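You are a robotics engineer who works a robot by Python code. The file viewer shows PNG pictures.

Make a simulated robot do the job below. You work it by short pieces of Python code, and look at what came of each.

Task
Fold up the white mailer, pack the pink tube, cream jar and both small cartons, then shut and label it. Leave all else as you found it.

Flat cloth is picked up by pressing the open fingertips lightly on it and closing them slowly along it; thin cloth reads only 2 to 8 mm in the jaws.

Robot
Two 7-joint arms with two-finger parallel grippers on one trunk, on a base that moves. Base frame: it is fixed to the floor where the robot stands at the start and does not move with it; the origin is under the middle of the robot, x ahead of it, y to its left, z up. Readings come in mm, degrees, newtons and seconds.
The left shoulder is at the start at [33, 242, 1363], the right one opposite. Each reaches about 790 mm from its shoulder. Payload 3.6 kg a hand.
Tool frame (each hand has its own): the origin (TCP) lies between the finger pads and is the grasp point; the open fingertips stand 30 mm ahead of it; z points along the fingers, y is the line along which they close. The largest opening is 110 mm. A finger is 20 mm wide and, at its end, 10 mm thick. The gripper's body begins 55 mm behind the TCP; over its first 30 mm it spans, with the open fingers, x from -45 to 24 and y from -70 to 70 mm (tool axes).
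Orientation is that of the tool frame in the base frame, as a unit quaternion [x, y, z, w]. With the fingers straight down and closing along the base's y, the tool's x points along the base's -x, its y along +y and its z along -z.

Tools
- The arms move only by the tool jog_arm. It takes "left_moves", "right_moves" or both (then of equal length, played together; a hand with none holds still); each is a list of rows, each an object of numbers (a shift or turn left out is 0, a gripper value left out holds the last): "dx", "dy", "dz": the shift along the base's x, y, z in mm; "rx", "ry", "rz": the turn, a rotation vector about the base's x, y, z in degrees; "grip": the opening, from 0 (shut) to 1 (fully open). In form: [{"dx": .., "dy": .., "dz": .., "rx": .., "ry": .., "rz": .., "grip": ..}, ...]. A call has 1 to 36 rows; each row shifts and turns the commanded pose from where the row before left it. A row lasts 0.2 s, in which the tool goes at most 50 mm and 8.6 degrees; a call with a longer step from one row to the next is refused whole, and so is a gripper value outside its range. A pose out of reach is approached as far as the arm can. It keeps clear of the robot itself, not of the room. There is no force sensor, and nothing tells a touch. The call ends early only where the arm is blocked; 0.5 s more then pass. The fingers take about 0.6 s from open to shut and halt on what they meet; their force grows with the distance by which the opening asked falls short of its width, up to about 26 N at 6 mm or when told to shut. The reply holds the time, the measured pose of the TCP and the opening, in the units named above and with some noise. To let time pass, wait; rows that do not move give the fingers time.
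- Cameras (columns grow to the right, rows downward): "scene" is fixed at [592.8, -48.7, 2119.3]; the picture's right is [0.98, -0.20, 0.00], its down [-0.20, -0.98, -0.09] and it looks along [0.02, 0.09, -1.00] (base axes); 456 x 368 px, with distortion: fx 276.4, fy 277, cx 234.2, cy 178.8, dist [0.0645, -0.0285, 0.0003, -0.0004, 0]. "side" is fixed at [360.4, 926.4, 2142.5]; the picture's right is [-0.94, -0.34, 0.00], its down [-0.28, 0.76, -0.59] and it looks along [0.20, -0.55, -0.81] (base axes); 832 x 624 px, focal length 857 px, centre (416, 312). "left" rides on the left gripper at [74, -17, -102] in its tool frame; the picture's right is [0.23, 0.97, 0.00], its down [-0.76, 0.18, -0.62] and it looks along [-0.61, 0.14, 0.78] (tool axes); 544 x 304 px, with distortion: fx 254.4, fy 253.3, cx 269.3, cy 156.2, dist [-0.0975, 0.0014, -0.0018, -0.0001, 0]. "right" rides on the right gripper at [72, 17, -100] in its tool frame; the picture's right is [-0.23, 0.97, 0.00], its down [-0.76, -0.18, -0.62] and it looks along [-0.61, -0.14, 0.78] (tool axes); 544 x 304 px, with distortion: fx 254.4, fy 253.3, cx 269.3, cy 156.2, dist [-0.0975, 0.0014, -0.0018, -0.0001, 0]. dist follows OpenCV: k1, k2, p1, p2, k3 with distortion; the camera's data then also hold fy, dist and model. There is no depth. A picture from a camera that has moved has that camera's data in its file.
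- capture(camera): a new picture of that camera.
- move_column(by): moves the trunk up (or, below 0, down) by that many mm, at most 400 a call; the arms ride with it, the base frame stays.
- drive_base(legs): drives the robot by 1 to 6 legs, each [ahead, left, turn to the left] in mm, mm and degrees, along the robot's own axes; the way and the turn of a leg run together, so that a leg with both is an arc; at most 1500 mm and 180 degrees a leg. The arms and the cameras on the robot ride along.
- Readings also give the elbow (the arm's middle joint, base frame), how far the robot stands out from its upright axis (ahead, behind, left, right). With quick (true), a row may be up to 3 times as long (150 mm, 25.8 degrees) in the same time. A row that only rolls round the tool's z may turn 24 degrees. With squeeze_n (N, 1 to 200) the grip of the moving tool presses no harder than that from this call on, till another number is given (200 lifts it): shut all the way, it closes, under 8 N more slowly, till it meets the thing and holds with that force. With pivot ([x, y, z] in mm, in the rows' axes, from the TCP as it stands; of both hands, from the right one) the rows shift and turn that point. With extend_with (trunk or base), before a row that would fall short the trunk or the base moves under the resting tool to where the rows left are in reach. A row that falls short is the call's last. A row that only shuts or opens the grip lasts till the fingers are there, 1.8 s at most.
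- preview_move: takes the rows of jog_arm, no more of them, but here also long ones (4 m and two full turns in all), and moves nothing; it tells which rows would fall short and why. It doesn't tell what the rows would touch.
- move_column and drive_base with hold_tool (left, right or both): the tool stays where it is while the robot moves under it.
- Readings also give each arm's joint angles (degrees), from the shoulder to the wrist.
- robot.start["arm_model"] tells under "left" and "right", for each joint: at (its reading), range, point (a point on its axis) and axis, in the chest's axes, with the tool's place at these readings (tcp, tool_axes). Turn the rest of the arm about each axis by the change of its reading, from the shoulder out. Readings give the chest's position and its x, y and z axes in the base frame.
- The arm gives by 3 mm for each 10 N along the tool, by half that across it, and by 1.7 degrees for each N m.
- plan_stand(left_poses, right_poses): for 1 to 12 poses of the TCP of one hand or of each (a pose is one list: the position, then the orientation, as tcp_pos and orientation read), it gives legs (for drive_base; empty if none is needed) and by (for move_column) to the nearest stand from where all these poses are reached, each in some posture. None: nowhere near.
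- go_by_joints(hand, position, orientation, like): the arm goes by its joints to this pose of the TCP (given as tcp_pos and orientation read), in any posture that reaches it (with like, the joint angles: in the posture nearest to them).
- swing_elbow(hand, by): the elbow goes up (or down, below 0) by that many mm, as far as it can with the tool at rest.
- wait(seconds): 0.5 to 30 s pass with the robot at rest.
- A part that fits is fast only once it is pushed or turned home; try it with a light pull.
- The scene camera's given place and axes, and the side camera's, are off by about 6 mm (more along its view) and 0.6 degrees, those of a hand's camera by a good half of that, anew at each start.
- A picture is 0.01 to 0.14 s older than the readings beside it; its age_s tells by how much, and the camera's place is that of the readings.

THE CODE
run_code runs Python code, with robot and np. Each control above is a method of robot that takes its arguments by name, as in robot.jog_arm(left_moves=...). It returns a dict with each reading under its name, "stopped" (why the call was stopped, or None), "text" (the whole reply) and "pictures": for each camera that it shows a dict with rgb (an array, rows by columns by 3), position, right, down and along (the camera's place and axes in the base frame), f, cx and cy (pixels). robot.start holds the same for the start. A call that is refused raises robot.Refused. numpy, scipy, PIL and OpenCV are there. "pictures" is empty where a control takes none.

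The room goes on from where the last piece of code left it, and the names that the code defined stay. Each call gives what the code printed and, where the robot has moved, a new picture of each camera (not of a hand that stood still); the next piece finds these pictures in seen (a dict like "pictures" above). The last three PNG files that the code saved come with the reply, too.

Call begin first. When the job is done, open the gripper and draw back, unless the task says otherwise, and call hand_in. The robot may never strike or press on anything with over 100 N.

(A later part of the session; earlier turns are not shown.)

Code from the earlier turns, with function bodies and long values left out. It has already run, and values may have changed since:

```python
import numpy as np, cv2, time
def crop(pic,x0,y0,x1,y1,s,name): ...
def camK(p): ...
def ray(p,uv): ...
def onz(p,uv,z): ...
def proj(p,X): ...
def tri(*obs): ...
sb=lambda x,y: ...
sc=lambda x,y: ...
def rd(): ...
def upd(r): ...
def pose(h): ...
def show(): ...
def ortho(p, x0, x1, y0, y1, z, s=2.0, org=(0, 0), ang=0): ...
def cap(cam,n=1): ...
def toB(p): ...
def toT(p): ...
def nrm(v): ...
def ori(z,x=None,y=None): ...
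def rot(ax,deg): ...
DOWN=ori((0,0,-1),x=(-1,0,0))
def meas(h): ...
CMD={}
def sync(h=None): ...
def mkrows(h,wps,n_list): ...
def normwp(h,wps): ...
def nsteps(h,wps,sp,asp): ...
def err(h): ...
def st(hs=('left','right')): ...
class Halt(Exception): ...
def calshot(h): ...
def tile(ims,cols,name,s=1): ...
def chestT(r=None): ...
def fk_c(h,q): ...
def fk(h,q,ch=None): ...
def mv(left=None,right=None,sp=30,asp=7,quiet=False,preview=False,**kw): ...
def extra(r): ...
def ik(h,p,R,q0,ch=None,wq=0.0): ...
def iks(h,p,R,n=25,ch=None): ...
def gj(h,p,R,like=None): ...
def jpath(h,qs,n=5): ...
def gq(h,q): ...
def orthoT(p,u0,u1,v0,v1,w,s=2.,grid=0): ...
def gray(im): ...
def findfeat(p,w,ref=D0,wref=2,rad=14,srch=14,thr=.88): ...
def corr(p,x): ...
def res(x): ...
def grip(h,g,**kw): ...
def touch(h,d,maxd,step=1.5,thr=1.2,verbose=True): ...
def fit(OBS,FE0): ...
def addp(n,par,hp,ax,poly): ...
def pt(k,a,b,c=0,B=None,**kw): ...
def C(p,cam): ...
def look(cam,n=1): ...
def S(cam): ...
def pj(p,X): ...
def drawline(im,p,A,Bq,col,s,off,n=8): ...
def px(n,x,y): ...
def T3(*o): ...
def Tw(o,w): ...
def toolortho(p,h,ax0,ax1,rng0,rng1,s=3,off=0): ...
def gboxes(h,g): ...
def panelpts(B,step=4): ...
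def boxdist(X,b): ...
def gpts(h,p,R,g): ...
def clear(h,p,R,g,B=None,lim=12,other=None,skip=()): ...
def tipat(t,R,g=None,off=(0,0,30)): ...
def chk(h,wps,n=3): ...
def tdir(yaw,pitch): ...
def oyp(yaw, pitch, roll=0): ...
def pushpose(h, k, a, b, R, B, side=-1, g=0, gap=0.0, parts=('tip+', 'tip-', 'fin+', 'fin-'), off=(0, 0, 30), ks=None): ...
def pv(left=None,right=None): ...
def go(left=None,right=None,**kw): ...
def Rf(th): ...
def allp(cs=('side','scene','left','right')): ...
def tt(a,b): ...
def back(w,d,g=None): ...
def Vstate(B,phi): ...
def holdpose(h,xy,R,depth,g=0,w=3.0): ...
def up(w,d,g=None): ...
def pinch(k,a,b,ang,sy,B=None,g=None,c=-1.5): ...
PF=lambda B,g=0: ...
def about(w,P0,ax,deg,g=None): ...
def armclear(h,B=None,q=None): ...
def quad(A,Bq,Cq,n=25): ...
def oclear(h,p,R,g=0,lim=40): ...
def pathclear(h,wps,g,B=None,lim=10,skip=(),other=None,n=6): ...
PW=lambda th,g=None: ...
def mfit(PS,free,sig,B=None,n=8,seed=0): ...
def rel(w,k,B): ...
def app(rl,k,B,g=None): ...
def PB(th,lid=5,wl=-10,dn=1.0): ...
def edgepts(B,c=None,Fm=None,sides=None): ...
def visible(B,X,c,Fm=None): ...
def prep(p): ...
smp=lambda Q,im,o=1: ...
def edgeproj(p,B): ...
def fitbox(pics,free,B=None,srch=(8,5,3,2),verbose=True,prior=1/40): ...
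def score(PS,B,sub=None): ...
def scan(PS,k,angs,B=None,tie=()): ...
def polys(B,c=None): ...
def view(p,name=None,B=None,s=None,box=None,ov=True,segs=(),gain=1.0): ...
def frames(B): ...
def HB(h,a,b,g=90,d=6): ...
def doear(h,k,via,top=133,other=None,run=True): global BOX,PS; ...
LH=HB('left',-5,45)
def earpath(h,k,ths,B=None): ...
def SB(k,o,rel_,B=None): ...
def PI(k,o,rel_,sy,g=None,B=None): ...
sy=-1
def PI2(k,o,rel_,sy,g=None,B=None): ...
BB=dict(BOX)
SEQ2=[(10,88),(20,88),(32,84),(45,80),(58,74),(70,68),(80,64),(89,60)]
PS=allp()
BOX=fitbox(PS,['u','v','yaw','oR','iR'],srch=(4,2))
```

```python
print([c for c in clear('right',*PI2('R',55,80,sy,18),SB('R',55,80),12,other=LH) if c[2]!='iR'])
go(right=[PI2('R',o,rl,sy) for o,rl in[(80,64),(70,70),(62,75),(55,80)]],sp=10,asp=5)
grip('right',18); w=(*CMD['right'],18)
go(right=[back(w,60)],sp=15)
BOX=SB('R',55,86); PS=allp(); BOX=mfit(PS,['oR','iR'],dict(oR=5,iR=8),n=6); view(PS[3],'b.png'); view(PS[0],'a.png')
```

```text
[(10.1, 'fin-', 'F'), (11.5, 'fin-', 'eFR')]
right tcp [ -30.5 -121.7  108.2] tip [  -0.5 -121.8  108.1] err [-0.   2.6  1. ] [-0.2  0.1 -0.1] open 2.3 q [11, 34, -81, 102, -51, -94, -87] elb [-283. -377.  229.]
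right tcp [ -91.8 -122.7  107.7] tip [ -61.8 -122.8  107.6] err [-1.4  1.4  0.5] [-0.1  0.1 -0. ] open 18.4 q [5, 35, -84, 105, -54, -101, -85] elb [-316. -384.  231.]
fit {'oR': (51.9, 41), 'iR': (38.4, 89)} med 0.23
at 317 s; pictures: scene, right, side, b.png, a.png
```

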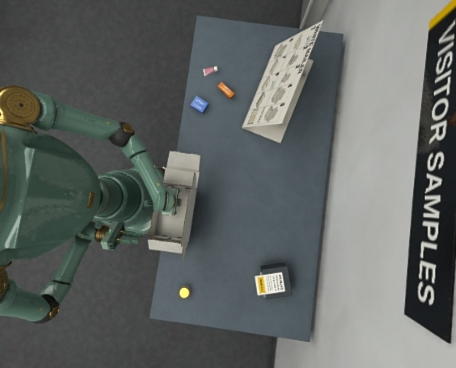

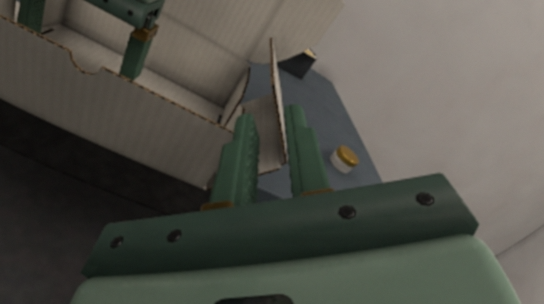

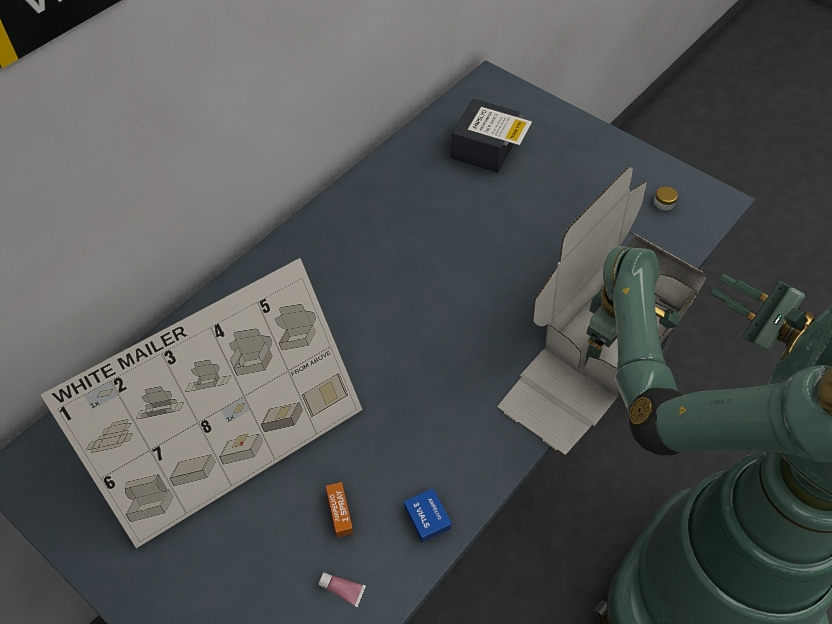

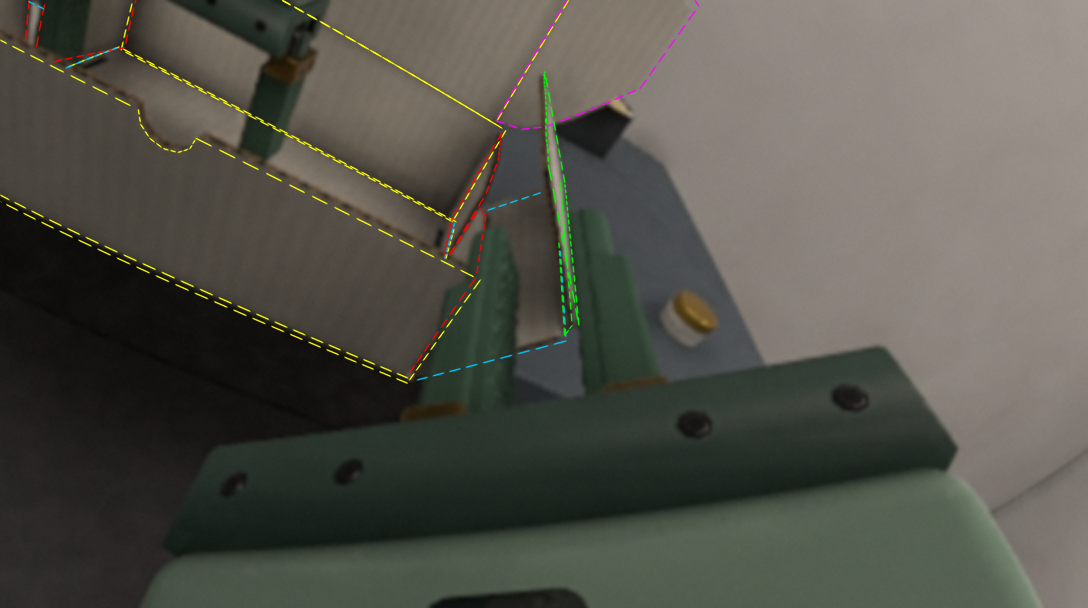

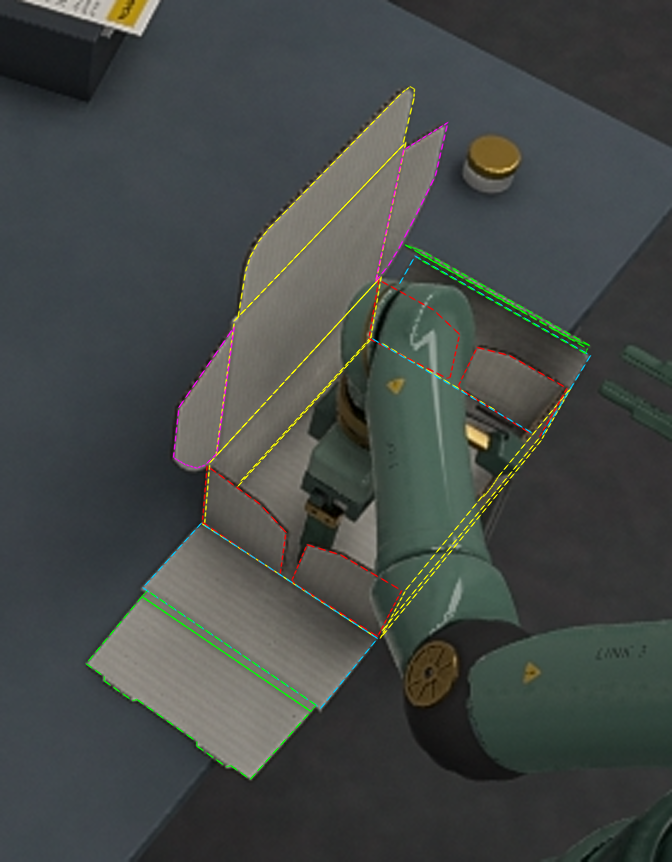

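```python
def wedge(k,o,rel_,B,extra_=0,ri=54,a=0,tf=0.40,t0=0):
    s=1 if k=='L' else -1; Bs=SB(k,o,rel_,B); Fm=frames(Bs)
    t=tf*(180-rel_)+(90-o)+t0; R=rot('w',B['yaw'])*rot('u',-s*t)*DOWN
    yin=R.apply([0,-s,0]); Pi=pt('i'+k,a,s*(199.4+ri),-3,B=Bs)
    Ro,to=Fm['o'+k]; n=Ro[:,2]; P0=Ro@np.array([0,s*150,-3.])+to
    lam=((Pi-P0)@n)/(yin@n); Po=Pi-lam*yin
    return tipat((Pi+Po)/2,R,float(np.clip(lam+extra_,0,110)))
BB=dict(BOX); rel0=BOX['rR']+BOX['iR']; o0=BOX['oR']
WS=[(o0,rel0),(65,rel0),(78,rel0),(89.5,rel0),(90,100),(90,120),(90,140),(90,160),(90,170),(90,180)]
for o,rl in WS:
    w=wedge('R',o,rl,BB); print(round(o),round(rl),(w[0]+w[1].apply([0,0,30])).round(),round(w[2],1),[c for c in clear('right',*w,SB('R',o,rl),7,other=LH)],oclear('right',*w))
w0=wedge('R',o0,rel0,BB,30)
W=[(CMD['right'][0]+[0,-110,0],CMD['right'][1]),tipat((-20,-280,110),rot('u',70)*rot('v',-45)*DOWN),back(w0,75),w0]
print(pathclear('right',W,18,other=LH)); chk('right',W+[wedge('R',o,rl,BB) for o,rl in WS[1::2]]); print(pv(right=W+[wedge('R',o,rl,BB) for o,rl in WS]))
```

```text
52 81 [  42. -138.   71.] 77.1 [(1.6, 'tip+', 'iR'), (2.3, 'tip-', 'oR')] [(40, 'wrist', 'jar')]
65 81 [  42. -122.   73.] 77.1 [(1.6, 'tip+', 'iR'), (2.3, 'tip-', 'oR')] []
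78 81 [  42. -106.   72.] 77.1 [(1.6, 'tip+', 'iR'), (2.3, 'tip-', 'oR')] []
90 81 [ 42. -92.  68.] 77.1 [(1.6, 'tip+', 'iR'), (2.3, 'tip-', 'oR'), (4.0, 'tip-', 'eBR'), (5.5, 'tip-', 'eFR')] []
90 100 [ 42. -91.  55.] 71.7 [(1.6, 'tip+', 'iR'), (1.8, 'tip-', 'oR'), (3.6, 'tip-', 'eBR'), (5.1, 'tip-', 'eFR')] []
90 120 [ 42. -94.  43.] 61.0 [(1.6, 'tip+', 'iR'), (2.0, 'tip-', 'oR'), (3.6, 'tip-', 'eBR'), (5.1, 'tip-', 'eFR')] []
90 140 [ 42. -99.  33.] 46.5 [(1.6, 'tip+', 'iR'), (2.1, 'tip-', 'oR'), (3.6, 'tip-', 'eBR'), (5.1, 'tip-', 'eFR')] []
90 160 [  42. -107.   26.] 29.4 [(1.6, 'tip+', 'iR'), (1.6, 'tip-', 'oR'), (3.6, 'tip-', 'eBR'), (5.1, 'tip-', 'eFR'), (5.7, 'fin-', 'oR')] []
90 170 [  42. -112.   24.] 20.3 [(1.6, 'tip+', 'iR'), (1.6, 'tip-', 'oR'), (3.6, 'fin-', 'oR'), (3.6, 'tip-', 'eBR'), (4.8, 'fin+', 'iR'), (5.1, 'tip-', 'eFR'), (5.7, 'fin-', 'eBR'), (5.9, 'fin-', 'rR')] []
90 180 [  42. -116.   23.] 10.9 [(1.5, 'fin+', 'iR'), (1.5, 'fin-', 'oR'), (1.5, 'tip+', 'iR'), (1.5, 'tip-', 'oR'), (2.2, 'fin+', 'rR'), (2.2, 'fin-', 'rR'), (3.6, 'fin-', 'eBR'), (3.6, 'tip-', 'eBR'), (5.1, 'fin-', 'eFR'), (5.1, 'tip-', 'eFR'), (5.8, 'fin+', 'eFR'), (5.8, 'tip+', 'eFR')] []
[(8.7, 'tip-', 'TABLE'), (9.4, 'tip+', 'iR')]
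[ -90. -234.  107.] e 0.0 [3, 52, -82, 108, -56, -99, -72] marg 36 elb [-322. -456.  288.]
[ -41. -300.  117.] e 0.0 [40, 76, -105, 102, -106, -52, -99] marg 42 elb [-274. -524.  417.]
[  42. -241.   93.] e 0.0 [59, 45, -116, 54, -144, -88, -26] marg 20 elb [-138. -429.  362.]
[  42. -167.   77.] e 0.0 [59, 40, -116, 59, -146, -75, -33] marg 18 elb [-124. -405.  350.]
[  42. -149.   86.] e 0.0 [70, 43, -124, 75, -157, -51, -35] marg 7 elb [-109. -419.  395.]
[  42. -112.   91.] e 0.039 [92, 29, -146, 92, -163, -19, -31] marg 1 elb [ -51. -363.  478.]
[  42. -106.   70.] e 0.497 [97, 18, -146, 95, -163, -7, -25] marg 1 elb [ -29. -304.  505.]
[  42. -111.   56.] e 1.065 [106, 4, -146, 100, -163, -3, -13] marg 1 elb [ -24. -228.  552.]
[  42. -116.   53.] e 1.352 [112, -7, -146, 102, -163, -9, 2] marg 1 elb [ -36. -171.  583.]
right hand would fall short: row 12, 13, 14, 15, 16, 17 (row 12: joint 3, 5 at its end (1 is at the shoulder); short by 11.0 mm and 8.0 degrees; another posture of the arm reaches the last pose; with extend_with the robot looks for a place from which the rows are in reach)
at 317 s; pictures: scene, side
```

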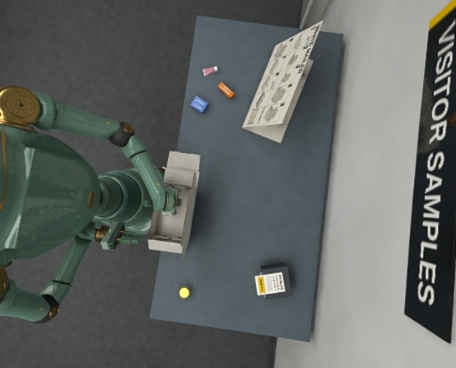

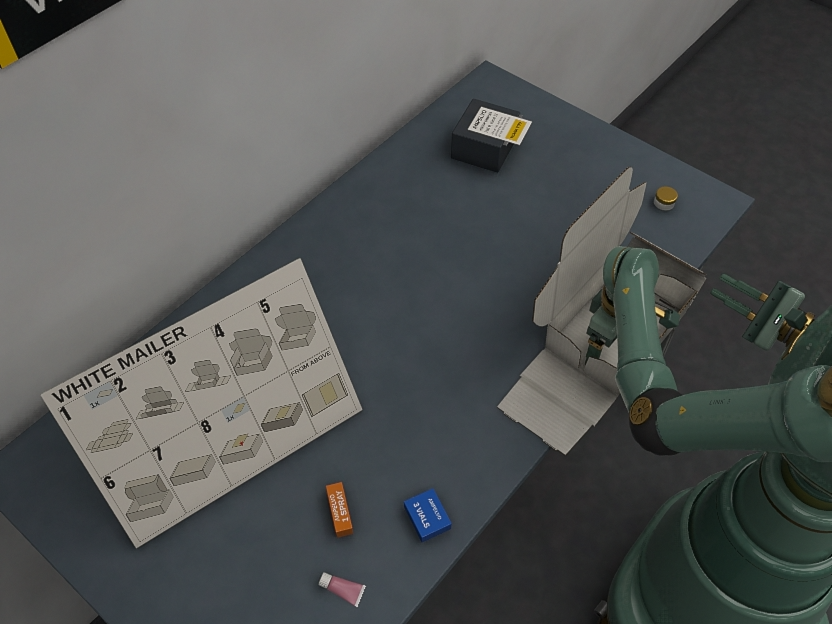

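```python
w0=wedge('R',o0,rel0,BB,24)
W=[(CMD['right'][0]+[0,-130,0],CMD['right'][1]),tipat((-50,-280,110),oyp(0,10,-150)),tipat((-50,-280,110),oyp(0,15,-75)),tipat((-30,-280,110),oyp(0,35,0)),tipat((40,-280,130),DOWN),tipat((42,-250,130),rot('u',45)*DOWN,100),back(w0,70),w0]
print(CMD['right'][1].as_matrix()[:,0].round(1),[w[1].as_matrix()[:,0].round(1) for w in W])
print(pathclear('right',W,18,other=LH)); chk('right',W+[wedge('R',o,rl,BB) for o,rl in WS[1::2]]); print(pv(right=W+[wedge('R',o,rl,BB) for o,rl in WS]))
```

```text
[0.  0.7 0.7] [array([0. , 0.7, 0.7]), array([ 0.2, -0.5,  0.9]), array([-0.1, -1. , -0.2]), array([-0.6,  0. , -0.8]), array([-1.,  0.,  0.]), array([-1.,  0.,  0.]), array([-1.,  0.,  0.]), array([-1.,  0.,  0.])]
[(8.0, 'tip+', 'iR')]
[ -90. -254.  107.] e 0.0 [3, 55, -81, 108, -56, -98, -69] marg 36 elb [-324. -466.  299.]
[ -80. -280.  115.] e 0.0 [-3, 62, -71, 117, -52, -84, -3] marg 27 elb [-337. -492.  333.]
[ -79. -280.  118.] e 0.0 [-11, 63, -60, 121, -50, -76, 63] marg 23 elb [-355. -494.  338.]
[ -55. -280.  127.] e 0.0 [-17, 64, -40, 132, -14, -64, 105] marg 12 elb [-359. -501.  350.]
[  40. -280.  160.] e 0.0 [38, 51, -47, 106, 98, -117, 81] marg 38 elb [-191. -455.  340.]
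[  42. -271.  151.] e 0.0 [21, 51, -26, 89, 125, -92, 37] marg 39 elb [-240. -462.  316.]
[  42. -236.   92.] e 0.0 [22, 33, -23, 55, 152, -107, 12] marg 12 elb [-217. -389.  260.]
[  42. -167.   77.] e 0.0 [20, 27, -24, 59, 144, -97, 10] marg 20 elb [-220. -360.  242.]
[  42. -149.   86.] e 0.0 [19, 32, -28, 75, 127, -84, 20] marg 37 elb [-230. -380.  249.]
[  42. -112.   91.] e 0.0 [26, 34, -43, 92, 98, -79, 50] marg 52 elb [-202. -387.  266.]
[  42. -106.   70.] e 0.0 [32, 31, -51, 92, 85, -86, 66] marg 52 elb [-179. -369.  269.]
[  42. -111.   56.] e 0.0 [37, 27, -59, 90, 78, -99, 81] marg 50 elb [-156. -347.  273.]
[  42. -116.   53.] e 0.0 [39, 25, -63, 89, 77, -106, 87] marg 48 elb [-145. -335.  276.]
every row is in reach
at 317 s; pictures: scene, side
```

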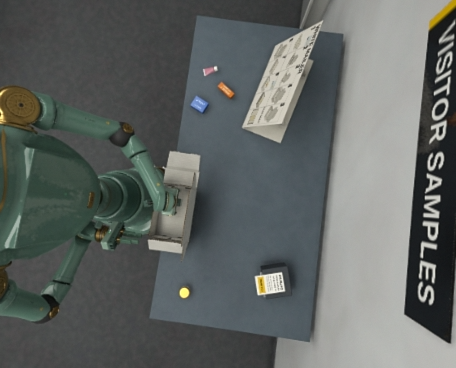

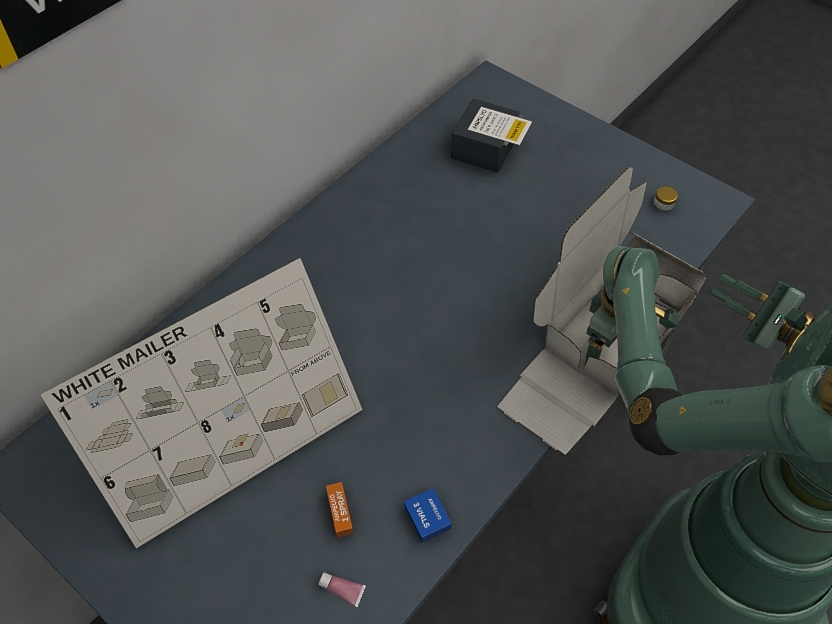

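```python
go(right=W[:-1]); PS=allp(); BOX=fitbox(PS,['u','v','yaw','oR','iR'],srch=(4,2)); view(PS[3],'a.png')
BB=dict(BOX); rel0=BOX['rR']+BOX['iR']; o0=BOX['oR']
go(right=[wedge('R',o0,rel0,BB,24)],sp=12); view(look('right'),'b.png')
```

```text
right tcp [  40.3 -235.    93.1] tip [  40.3 -205.7   86.7] err [-1.5  0.8  0.7] [ 0.2 -0.6  0.1] open 101.0 q [21, 33, -21, 56, 151, -107, 13] elb [-222. -388.  256.]
fit {'u': 42.4, 'v': -1.6, 'yaw': -0.0, 'oR': (49.9, 48), 'iR': (41.1, 96)} med 0.2
right tcp [  40.5 -167.8   74.4] tip [  40.5 -138.4   68.4] err [-1.8  0.9 -0.4] [-0.1 -0.4  0.1] open 101.0 q [20, 26, -22, 58, 143, -99, 10] elb [-220. -357.  237.]
at 331 s; pictures: scene, right, side, a.png, b.png
```

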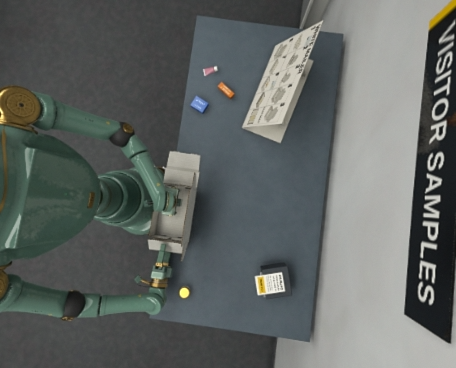

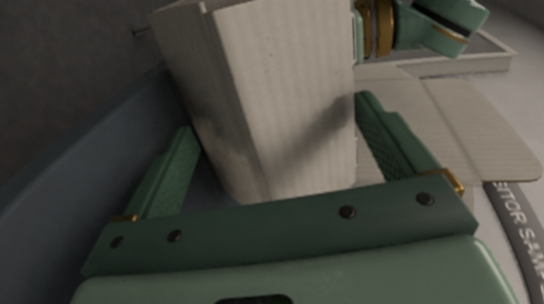

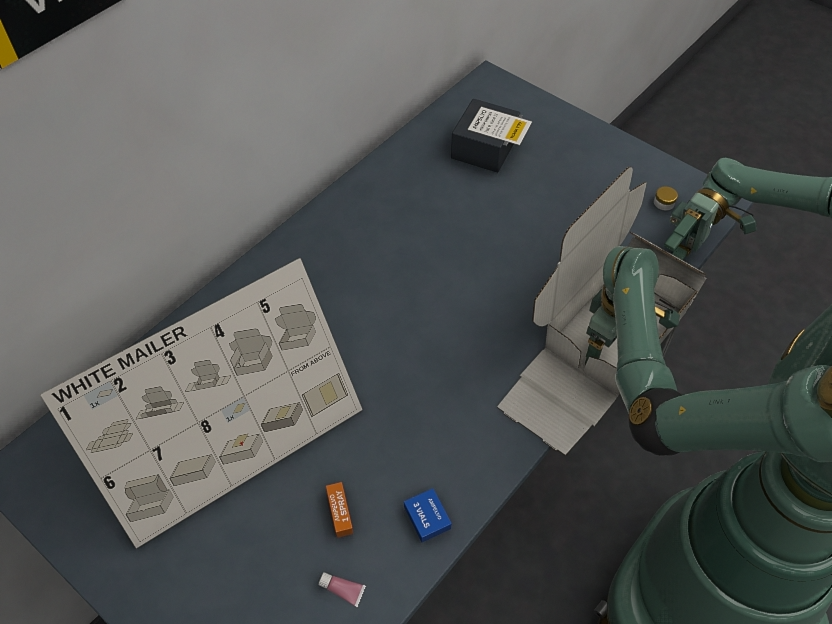

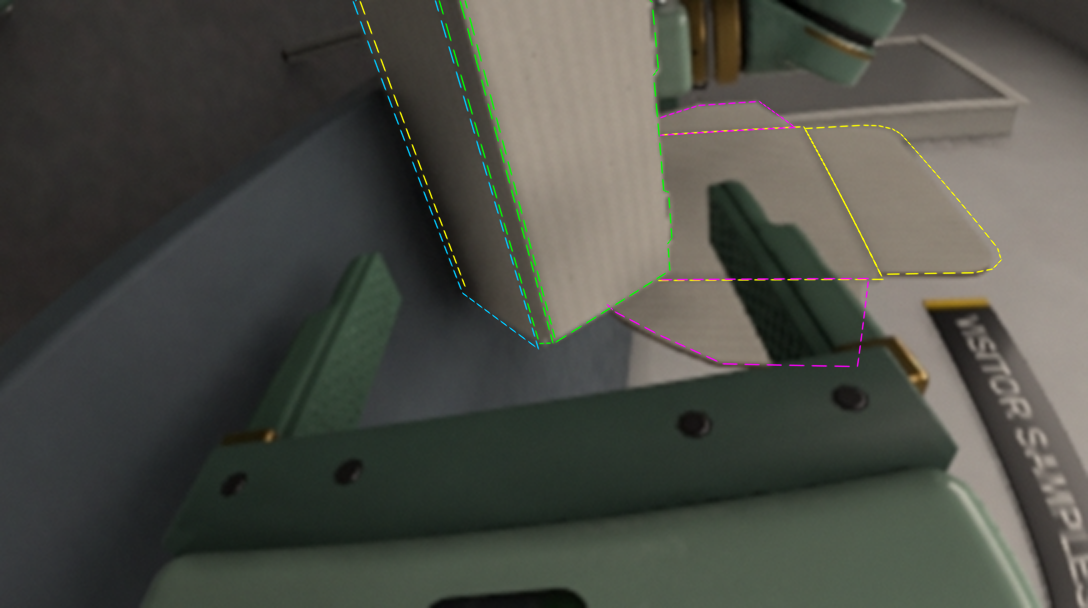

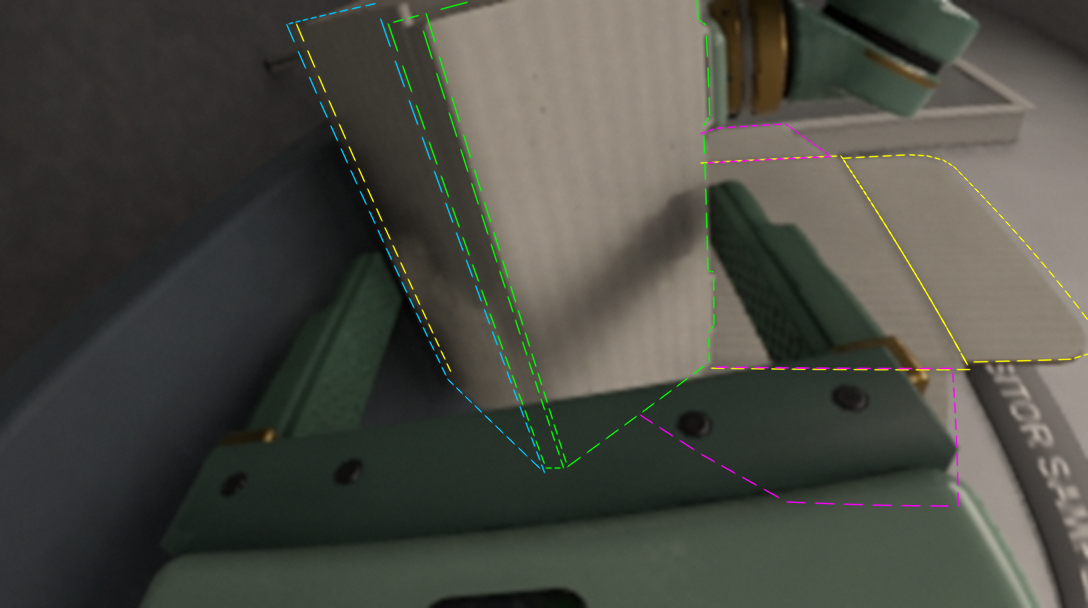

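```python
WG=lambda o,rl,e=0: wedge('R',o,rl,BB,e)
grip('right',WG(o0,rel0)[2])
go(right=[WG(o,rel0) for o in(55,62,69,76,83,89.5)],sp=8,asp=4); st(['left'])
BOX=SB('R',89.5,rel0); PS=allp(); BOX=fitbox(PS,['u','v','yaw','oR','iR'],srch=(4,2)); view(PS[3],'a.png')
go(right=[WG(90,rl) for rl in(90,97,104,111,118,125)],sp=8,asp=4); st(['left'])
BOX=SB('R',90,125); PS=allp(); BOX=fitbox(PS,['u','v','yaw','oR','iR','B','F'],srch=(4,2)); view(PS[3],'b.png'); view(PS[2],'c.png')
```

```text
right tcp [  41.  -110.7   89.6] tip [ 41.1 -91.9  66.2] err [-1.4  0.4  0.2] [-0.2 -0.1 -0.2] open 77.1 q [25, 33, -40, 93, 95, -82, 52] elb [-204. -382.  262.]
left tcp [36.9 44.5 33.3] tip [37.  44.5  3.3] err [-0.2 -0.1  6.3] [ 0.  -0.2  0. ] open 90.2 q [37, 7, -62, 75, 68, -107, 88] elb [-147.  268.  256.]
fit {'u': 42.6, 'v': -1.9, 'yaw': 0.0, 'oR': (89.3, 37), 'iR': (38.1, 21)} med 0.2
right tcp [  41.  -105.6   68.8] tip [ 41.3 -94.4  41. ] err [-1.3  0.7  1. ] [-0.1 -0.5 -0. ] open 56.0 q [30, 30, -49, 93, 82, -90, 69] elb [-182. -363.  262.]
left tcp [36.8 44.7 33.3] tip [36.9 44.8  3.3] err [-0.3  0.1  6.3] [ 0.  -0.2  0. ] open 90.1 q [37, 7, -62, 75, 68, -107, 88] elb [-146.  270.  253.]
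fit {'u': 42.4, 'v': -2.0, 'yaw': 0.0, 'oR': (88.8, 23), 'iR': (65.2, 30), 'B': (85.0, 35), 'F': (87.0, 19)} med 0.19
at 337 s; pictures: scene, right, side, a.png, b.png, c.png
```

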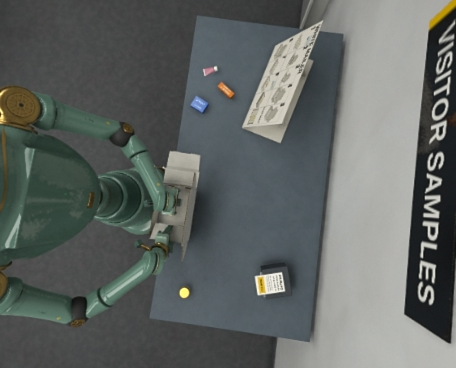

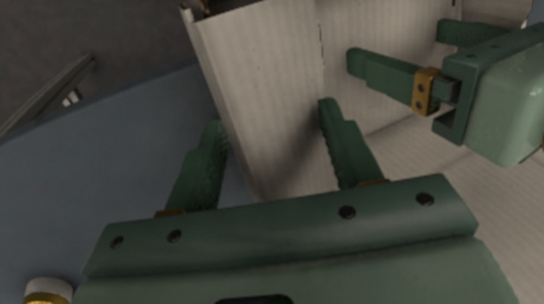

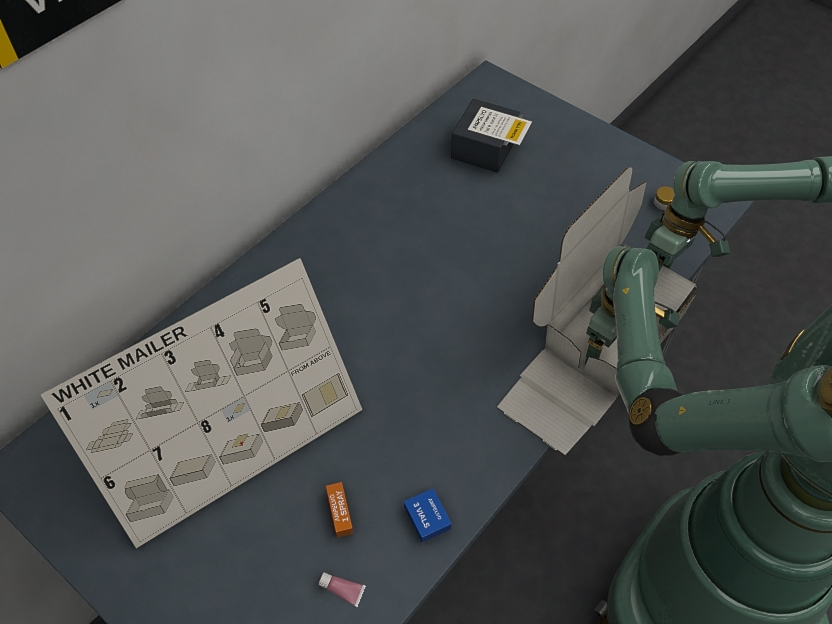

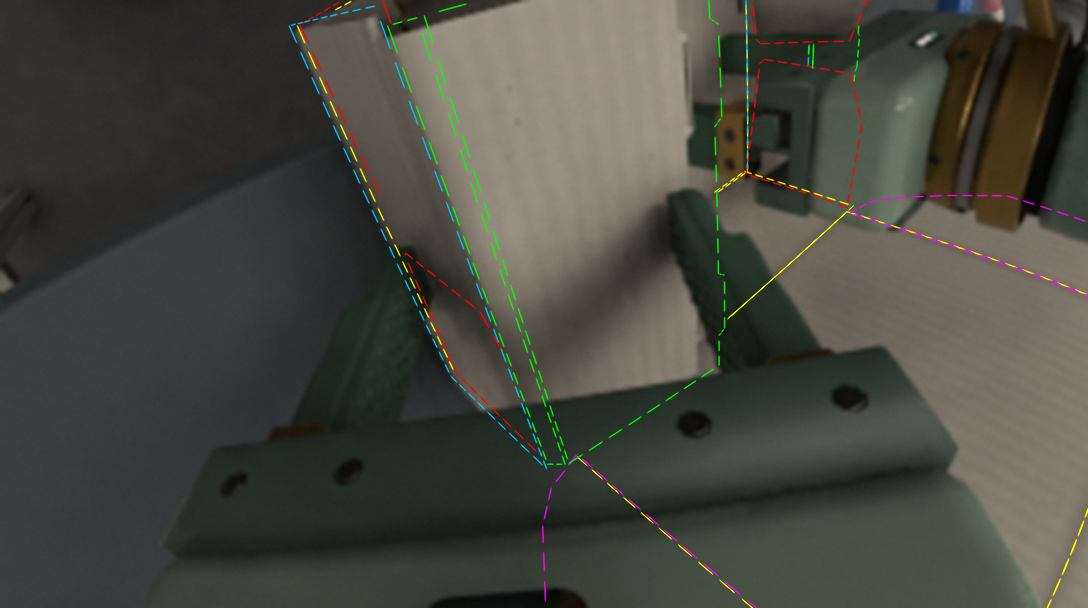

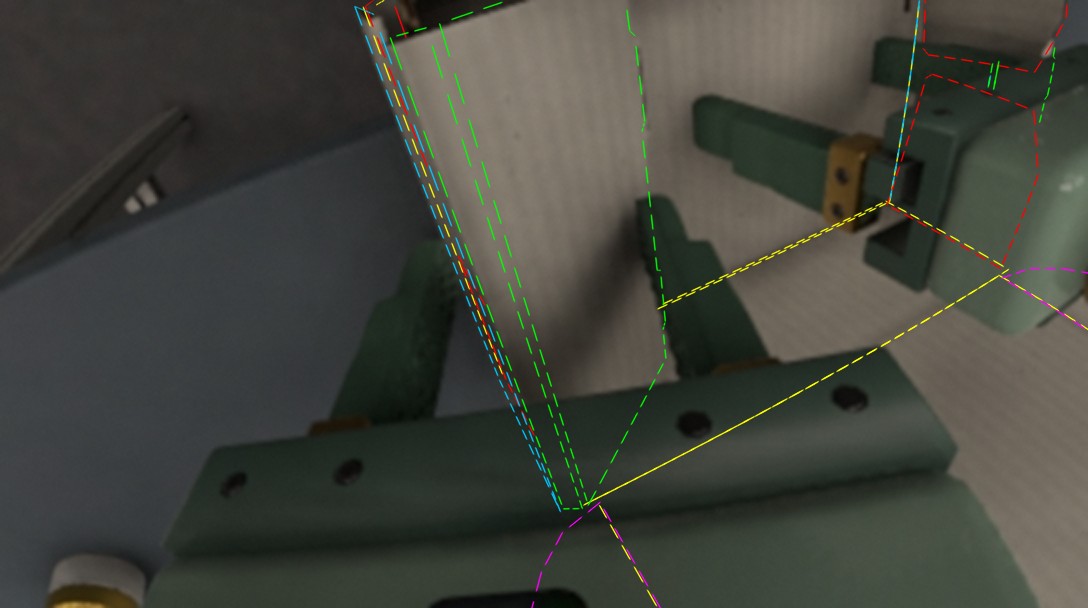

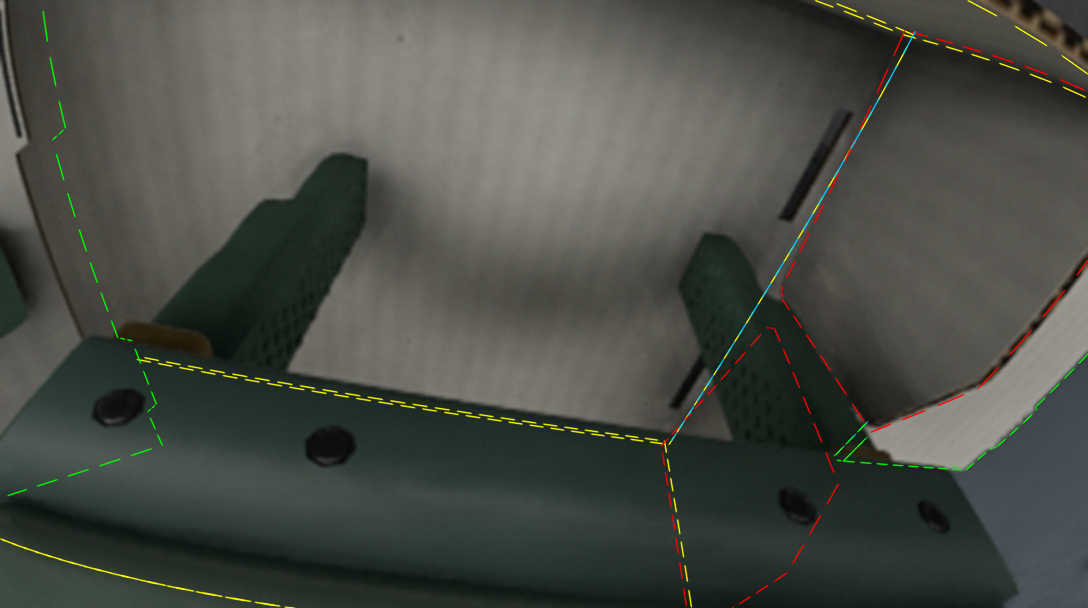

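```python
go(right=[WG(90,rl) for rl in(132,139,146,153,160)],sp=8,asp=4); st(['left'])
BOX=SB('R',89,160); PS=allp(); view(PS[3],'b.png'); view(PS[2],'c.png'); view(PS[0],'a.png')
```

```text
right tcp [  42.1 -109.8   57.4] tip [  42.2 -105.7   27.7] err [-0.2  1.5  1.6] [-0.1 -0.1  0.1] open 30.8 q [35, 26, -56, 91, 78, -102, 81] elb [-160. -341.  265.]
left tcp [36.8 45.  33.3] tip [36.9 45.   3.3] err [-0.3  0.4  6.3] [ 0.  -0.2  0. ] open 90.2 q [37, 7, -62, 75, 68, -107, 88] elb [-146.  270.  253.]
at 338 s; pictures: scene, right, side, b.png, c.png, a.png
```

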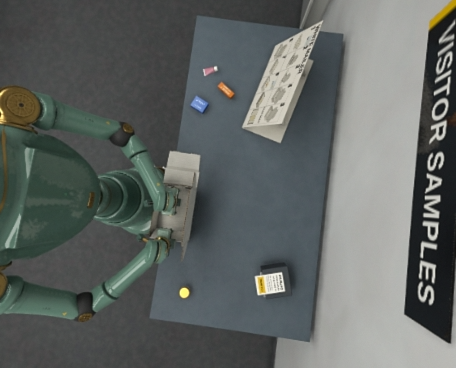

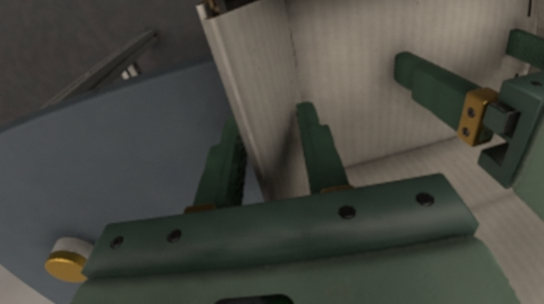

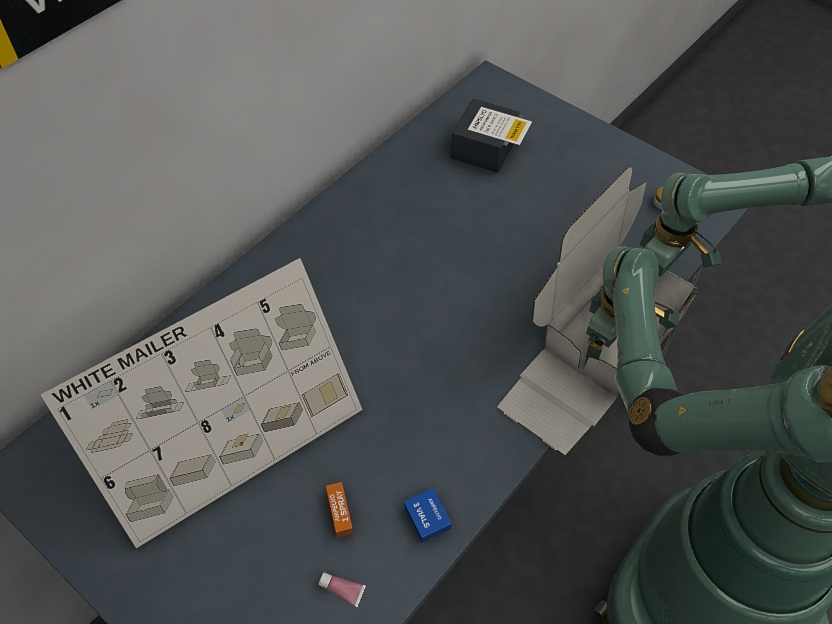

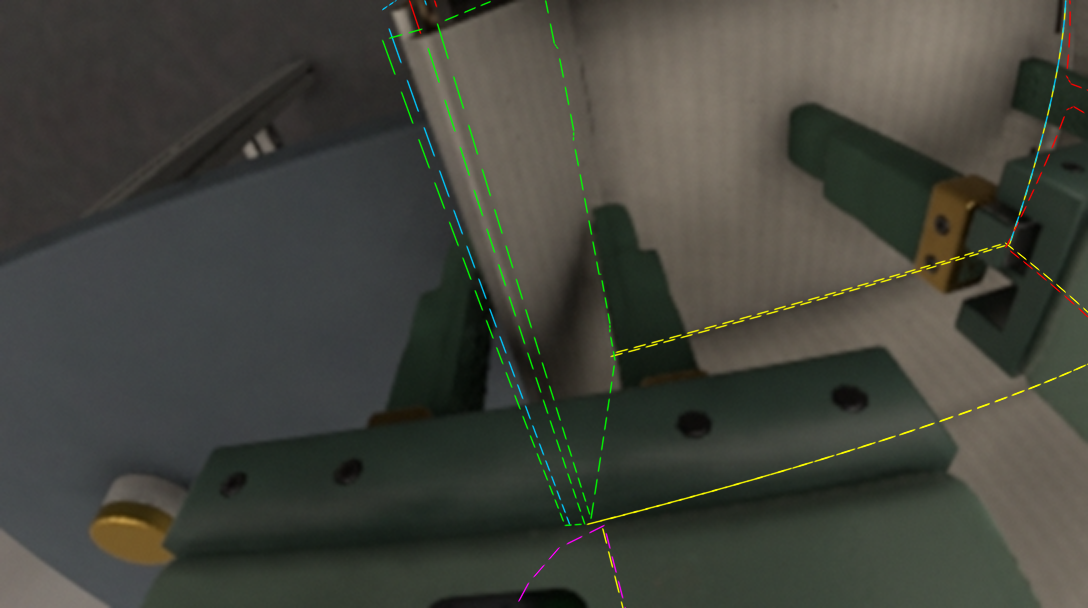

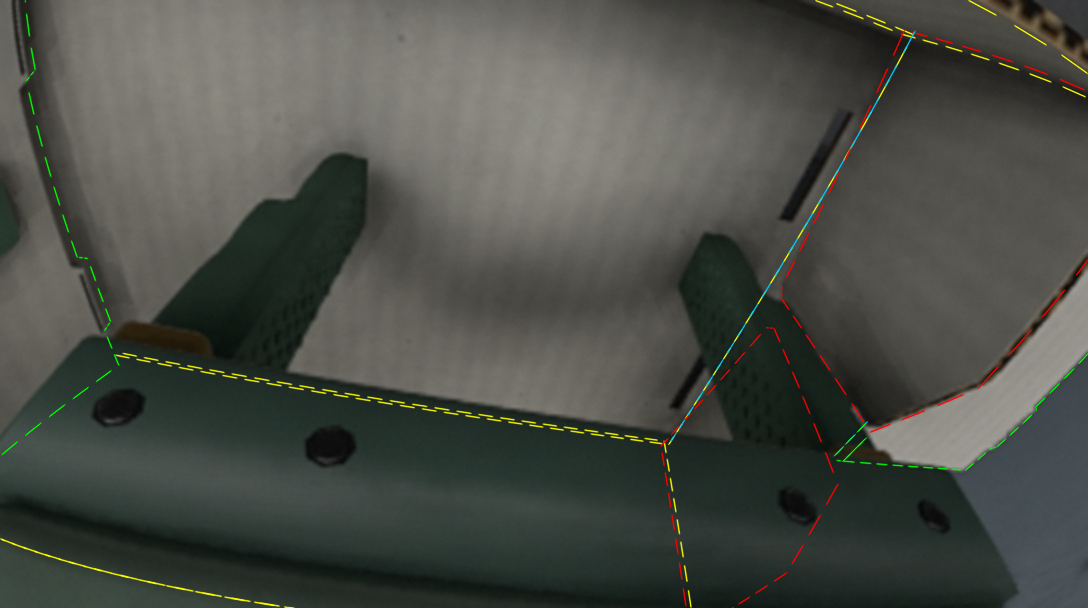

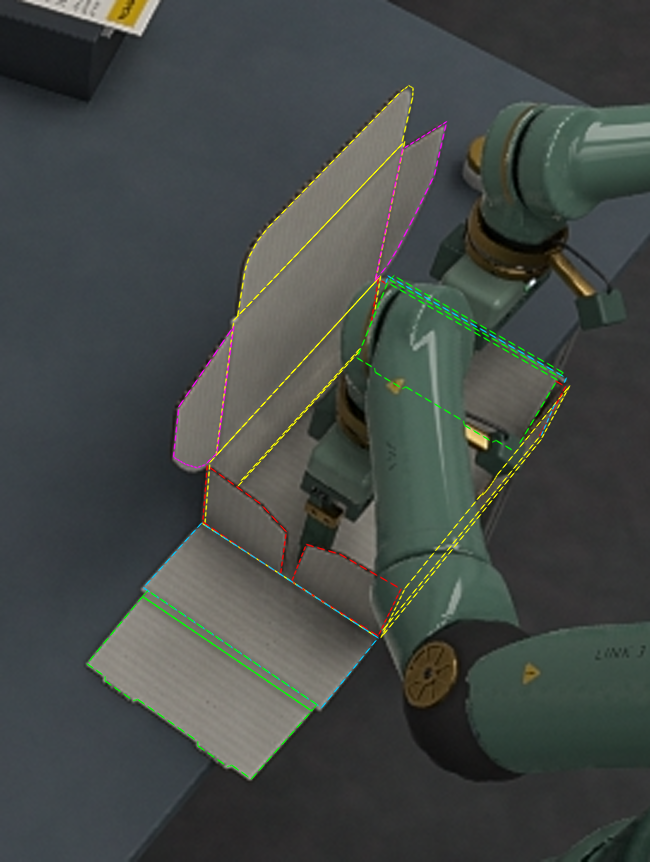

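```python
go(right=[WG(90,rl) for rl in(165,170,175,180)],sp=8,asp=4); print(rd()['right_opening'])
print(grip('right',0)); st()
BOX=SB('R',90,180); PS=allp(); view(PS[3],'b.png',ov=False,gain=1.3); view(PS[2],'c.png',ov=False,gain=1.3,box=(0,0,272,220))
```

```text
right tcp [  40.9 -113.2   55.8] tip [  40.9 -113.    25.8] err [-1.4  3.1  2.8] [ 0.4 -0.1  0.4] open 11.9 q [37, 24, -60, 90, 76, -109, 87] elb [-148. -328.  268.]
11.9
8.4
left tcp [36.8 44.9 33.3] tip [36.9 44.9  3.3] err [-0.3  0.3  6.3] [ 0.  -0.2  0. ] open 90.2 q [37, 7, -62, 75, 68, -107, 88] elb [-147.  268.  254.]
right tcp [  40.2 -114.6   54.8] tip [  40.4 -114.5   24.8] err [-2.1  1.7  1.8] [ 0.  -0.2  0.2] open 8.4 q [37, 24, -60, 90, 76, -109, 87] elb [-150. -329.  270.]
at 341 s; pictures: scene, right, side, b.png, c.png
```

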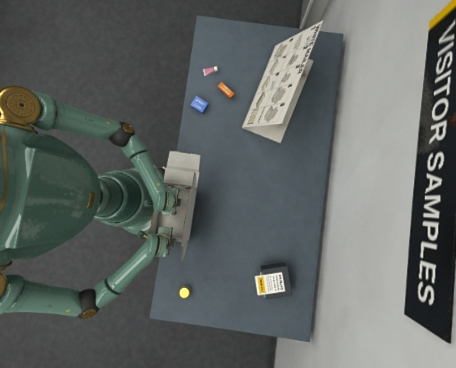

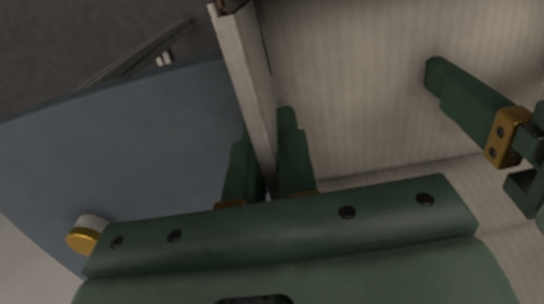

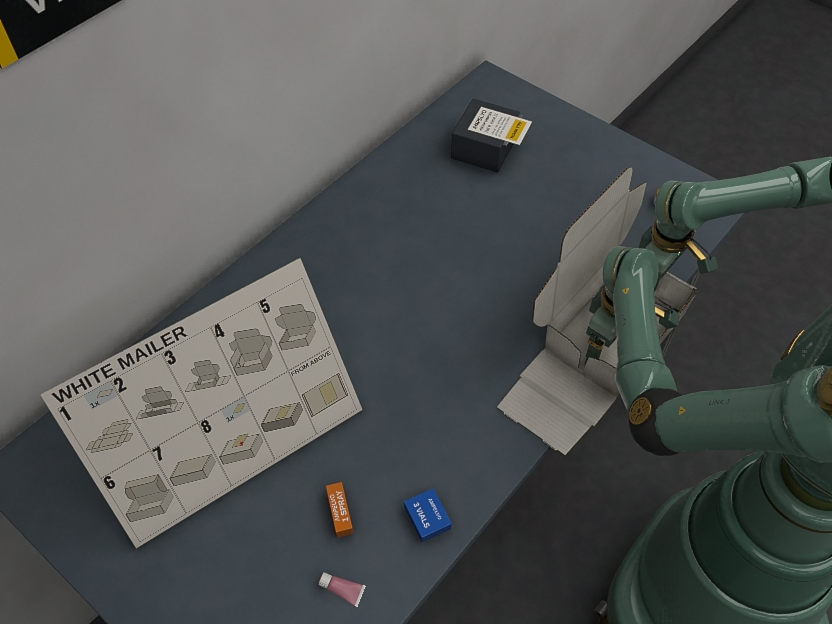

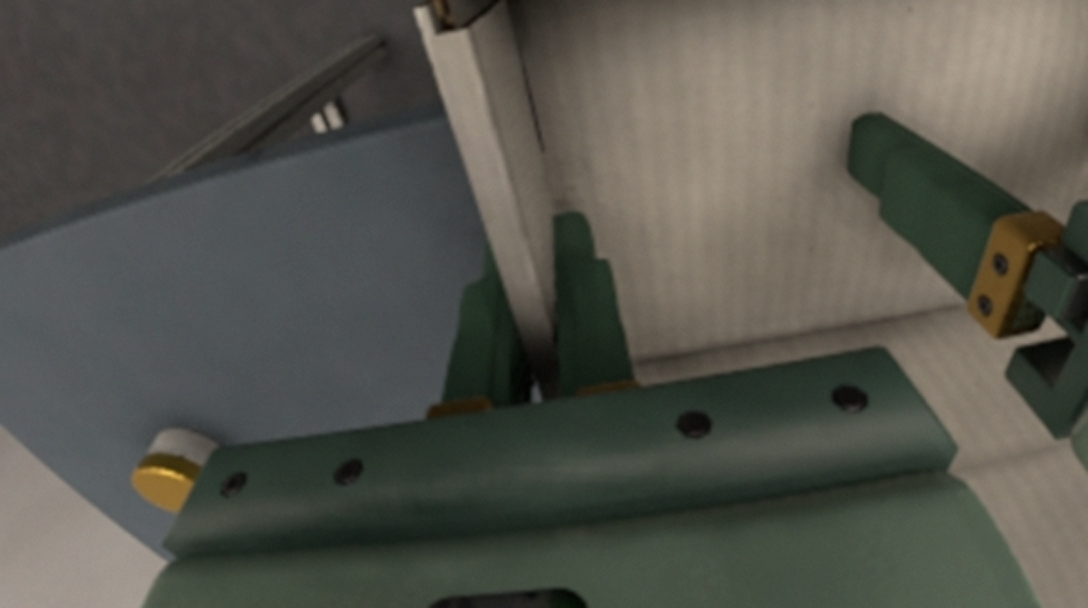

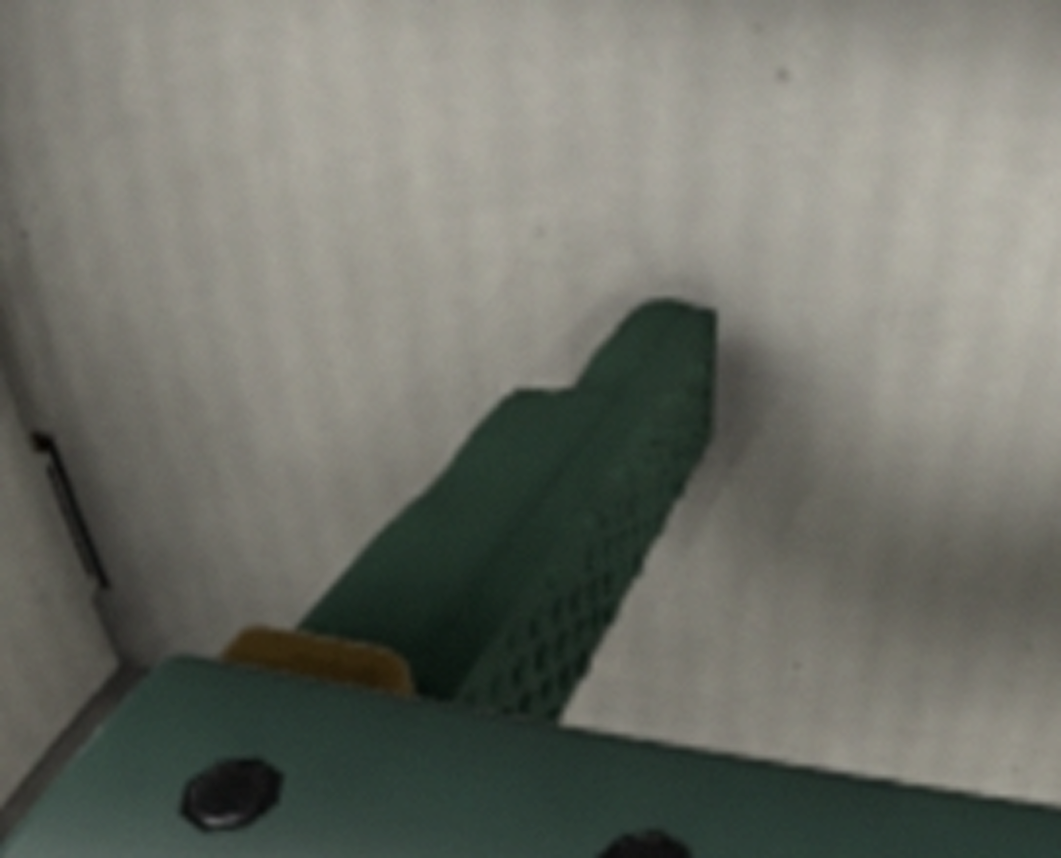

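```python
print(grip('right',30)); st(['right'])
PS=allp(); view(PS[3],'b.png',ov=False,gain=1.3); view(PS[2],'c.png',ov=False,gain=1.3,box=(0,0,272,220))
```

```text
30.7
right tcp [  41.4 -114.2   53.3] tip [  41.5 -114.4   23.3] err [-0.9  2.1  0.3] [-0.2 -0.2  0.2] open 30.7 q [37, 24, -60, 90, 76, -109, 87] elb [-149. -329.  269.]
at 341 s; pictures: scene, right, side, b.png, c.png
```

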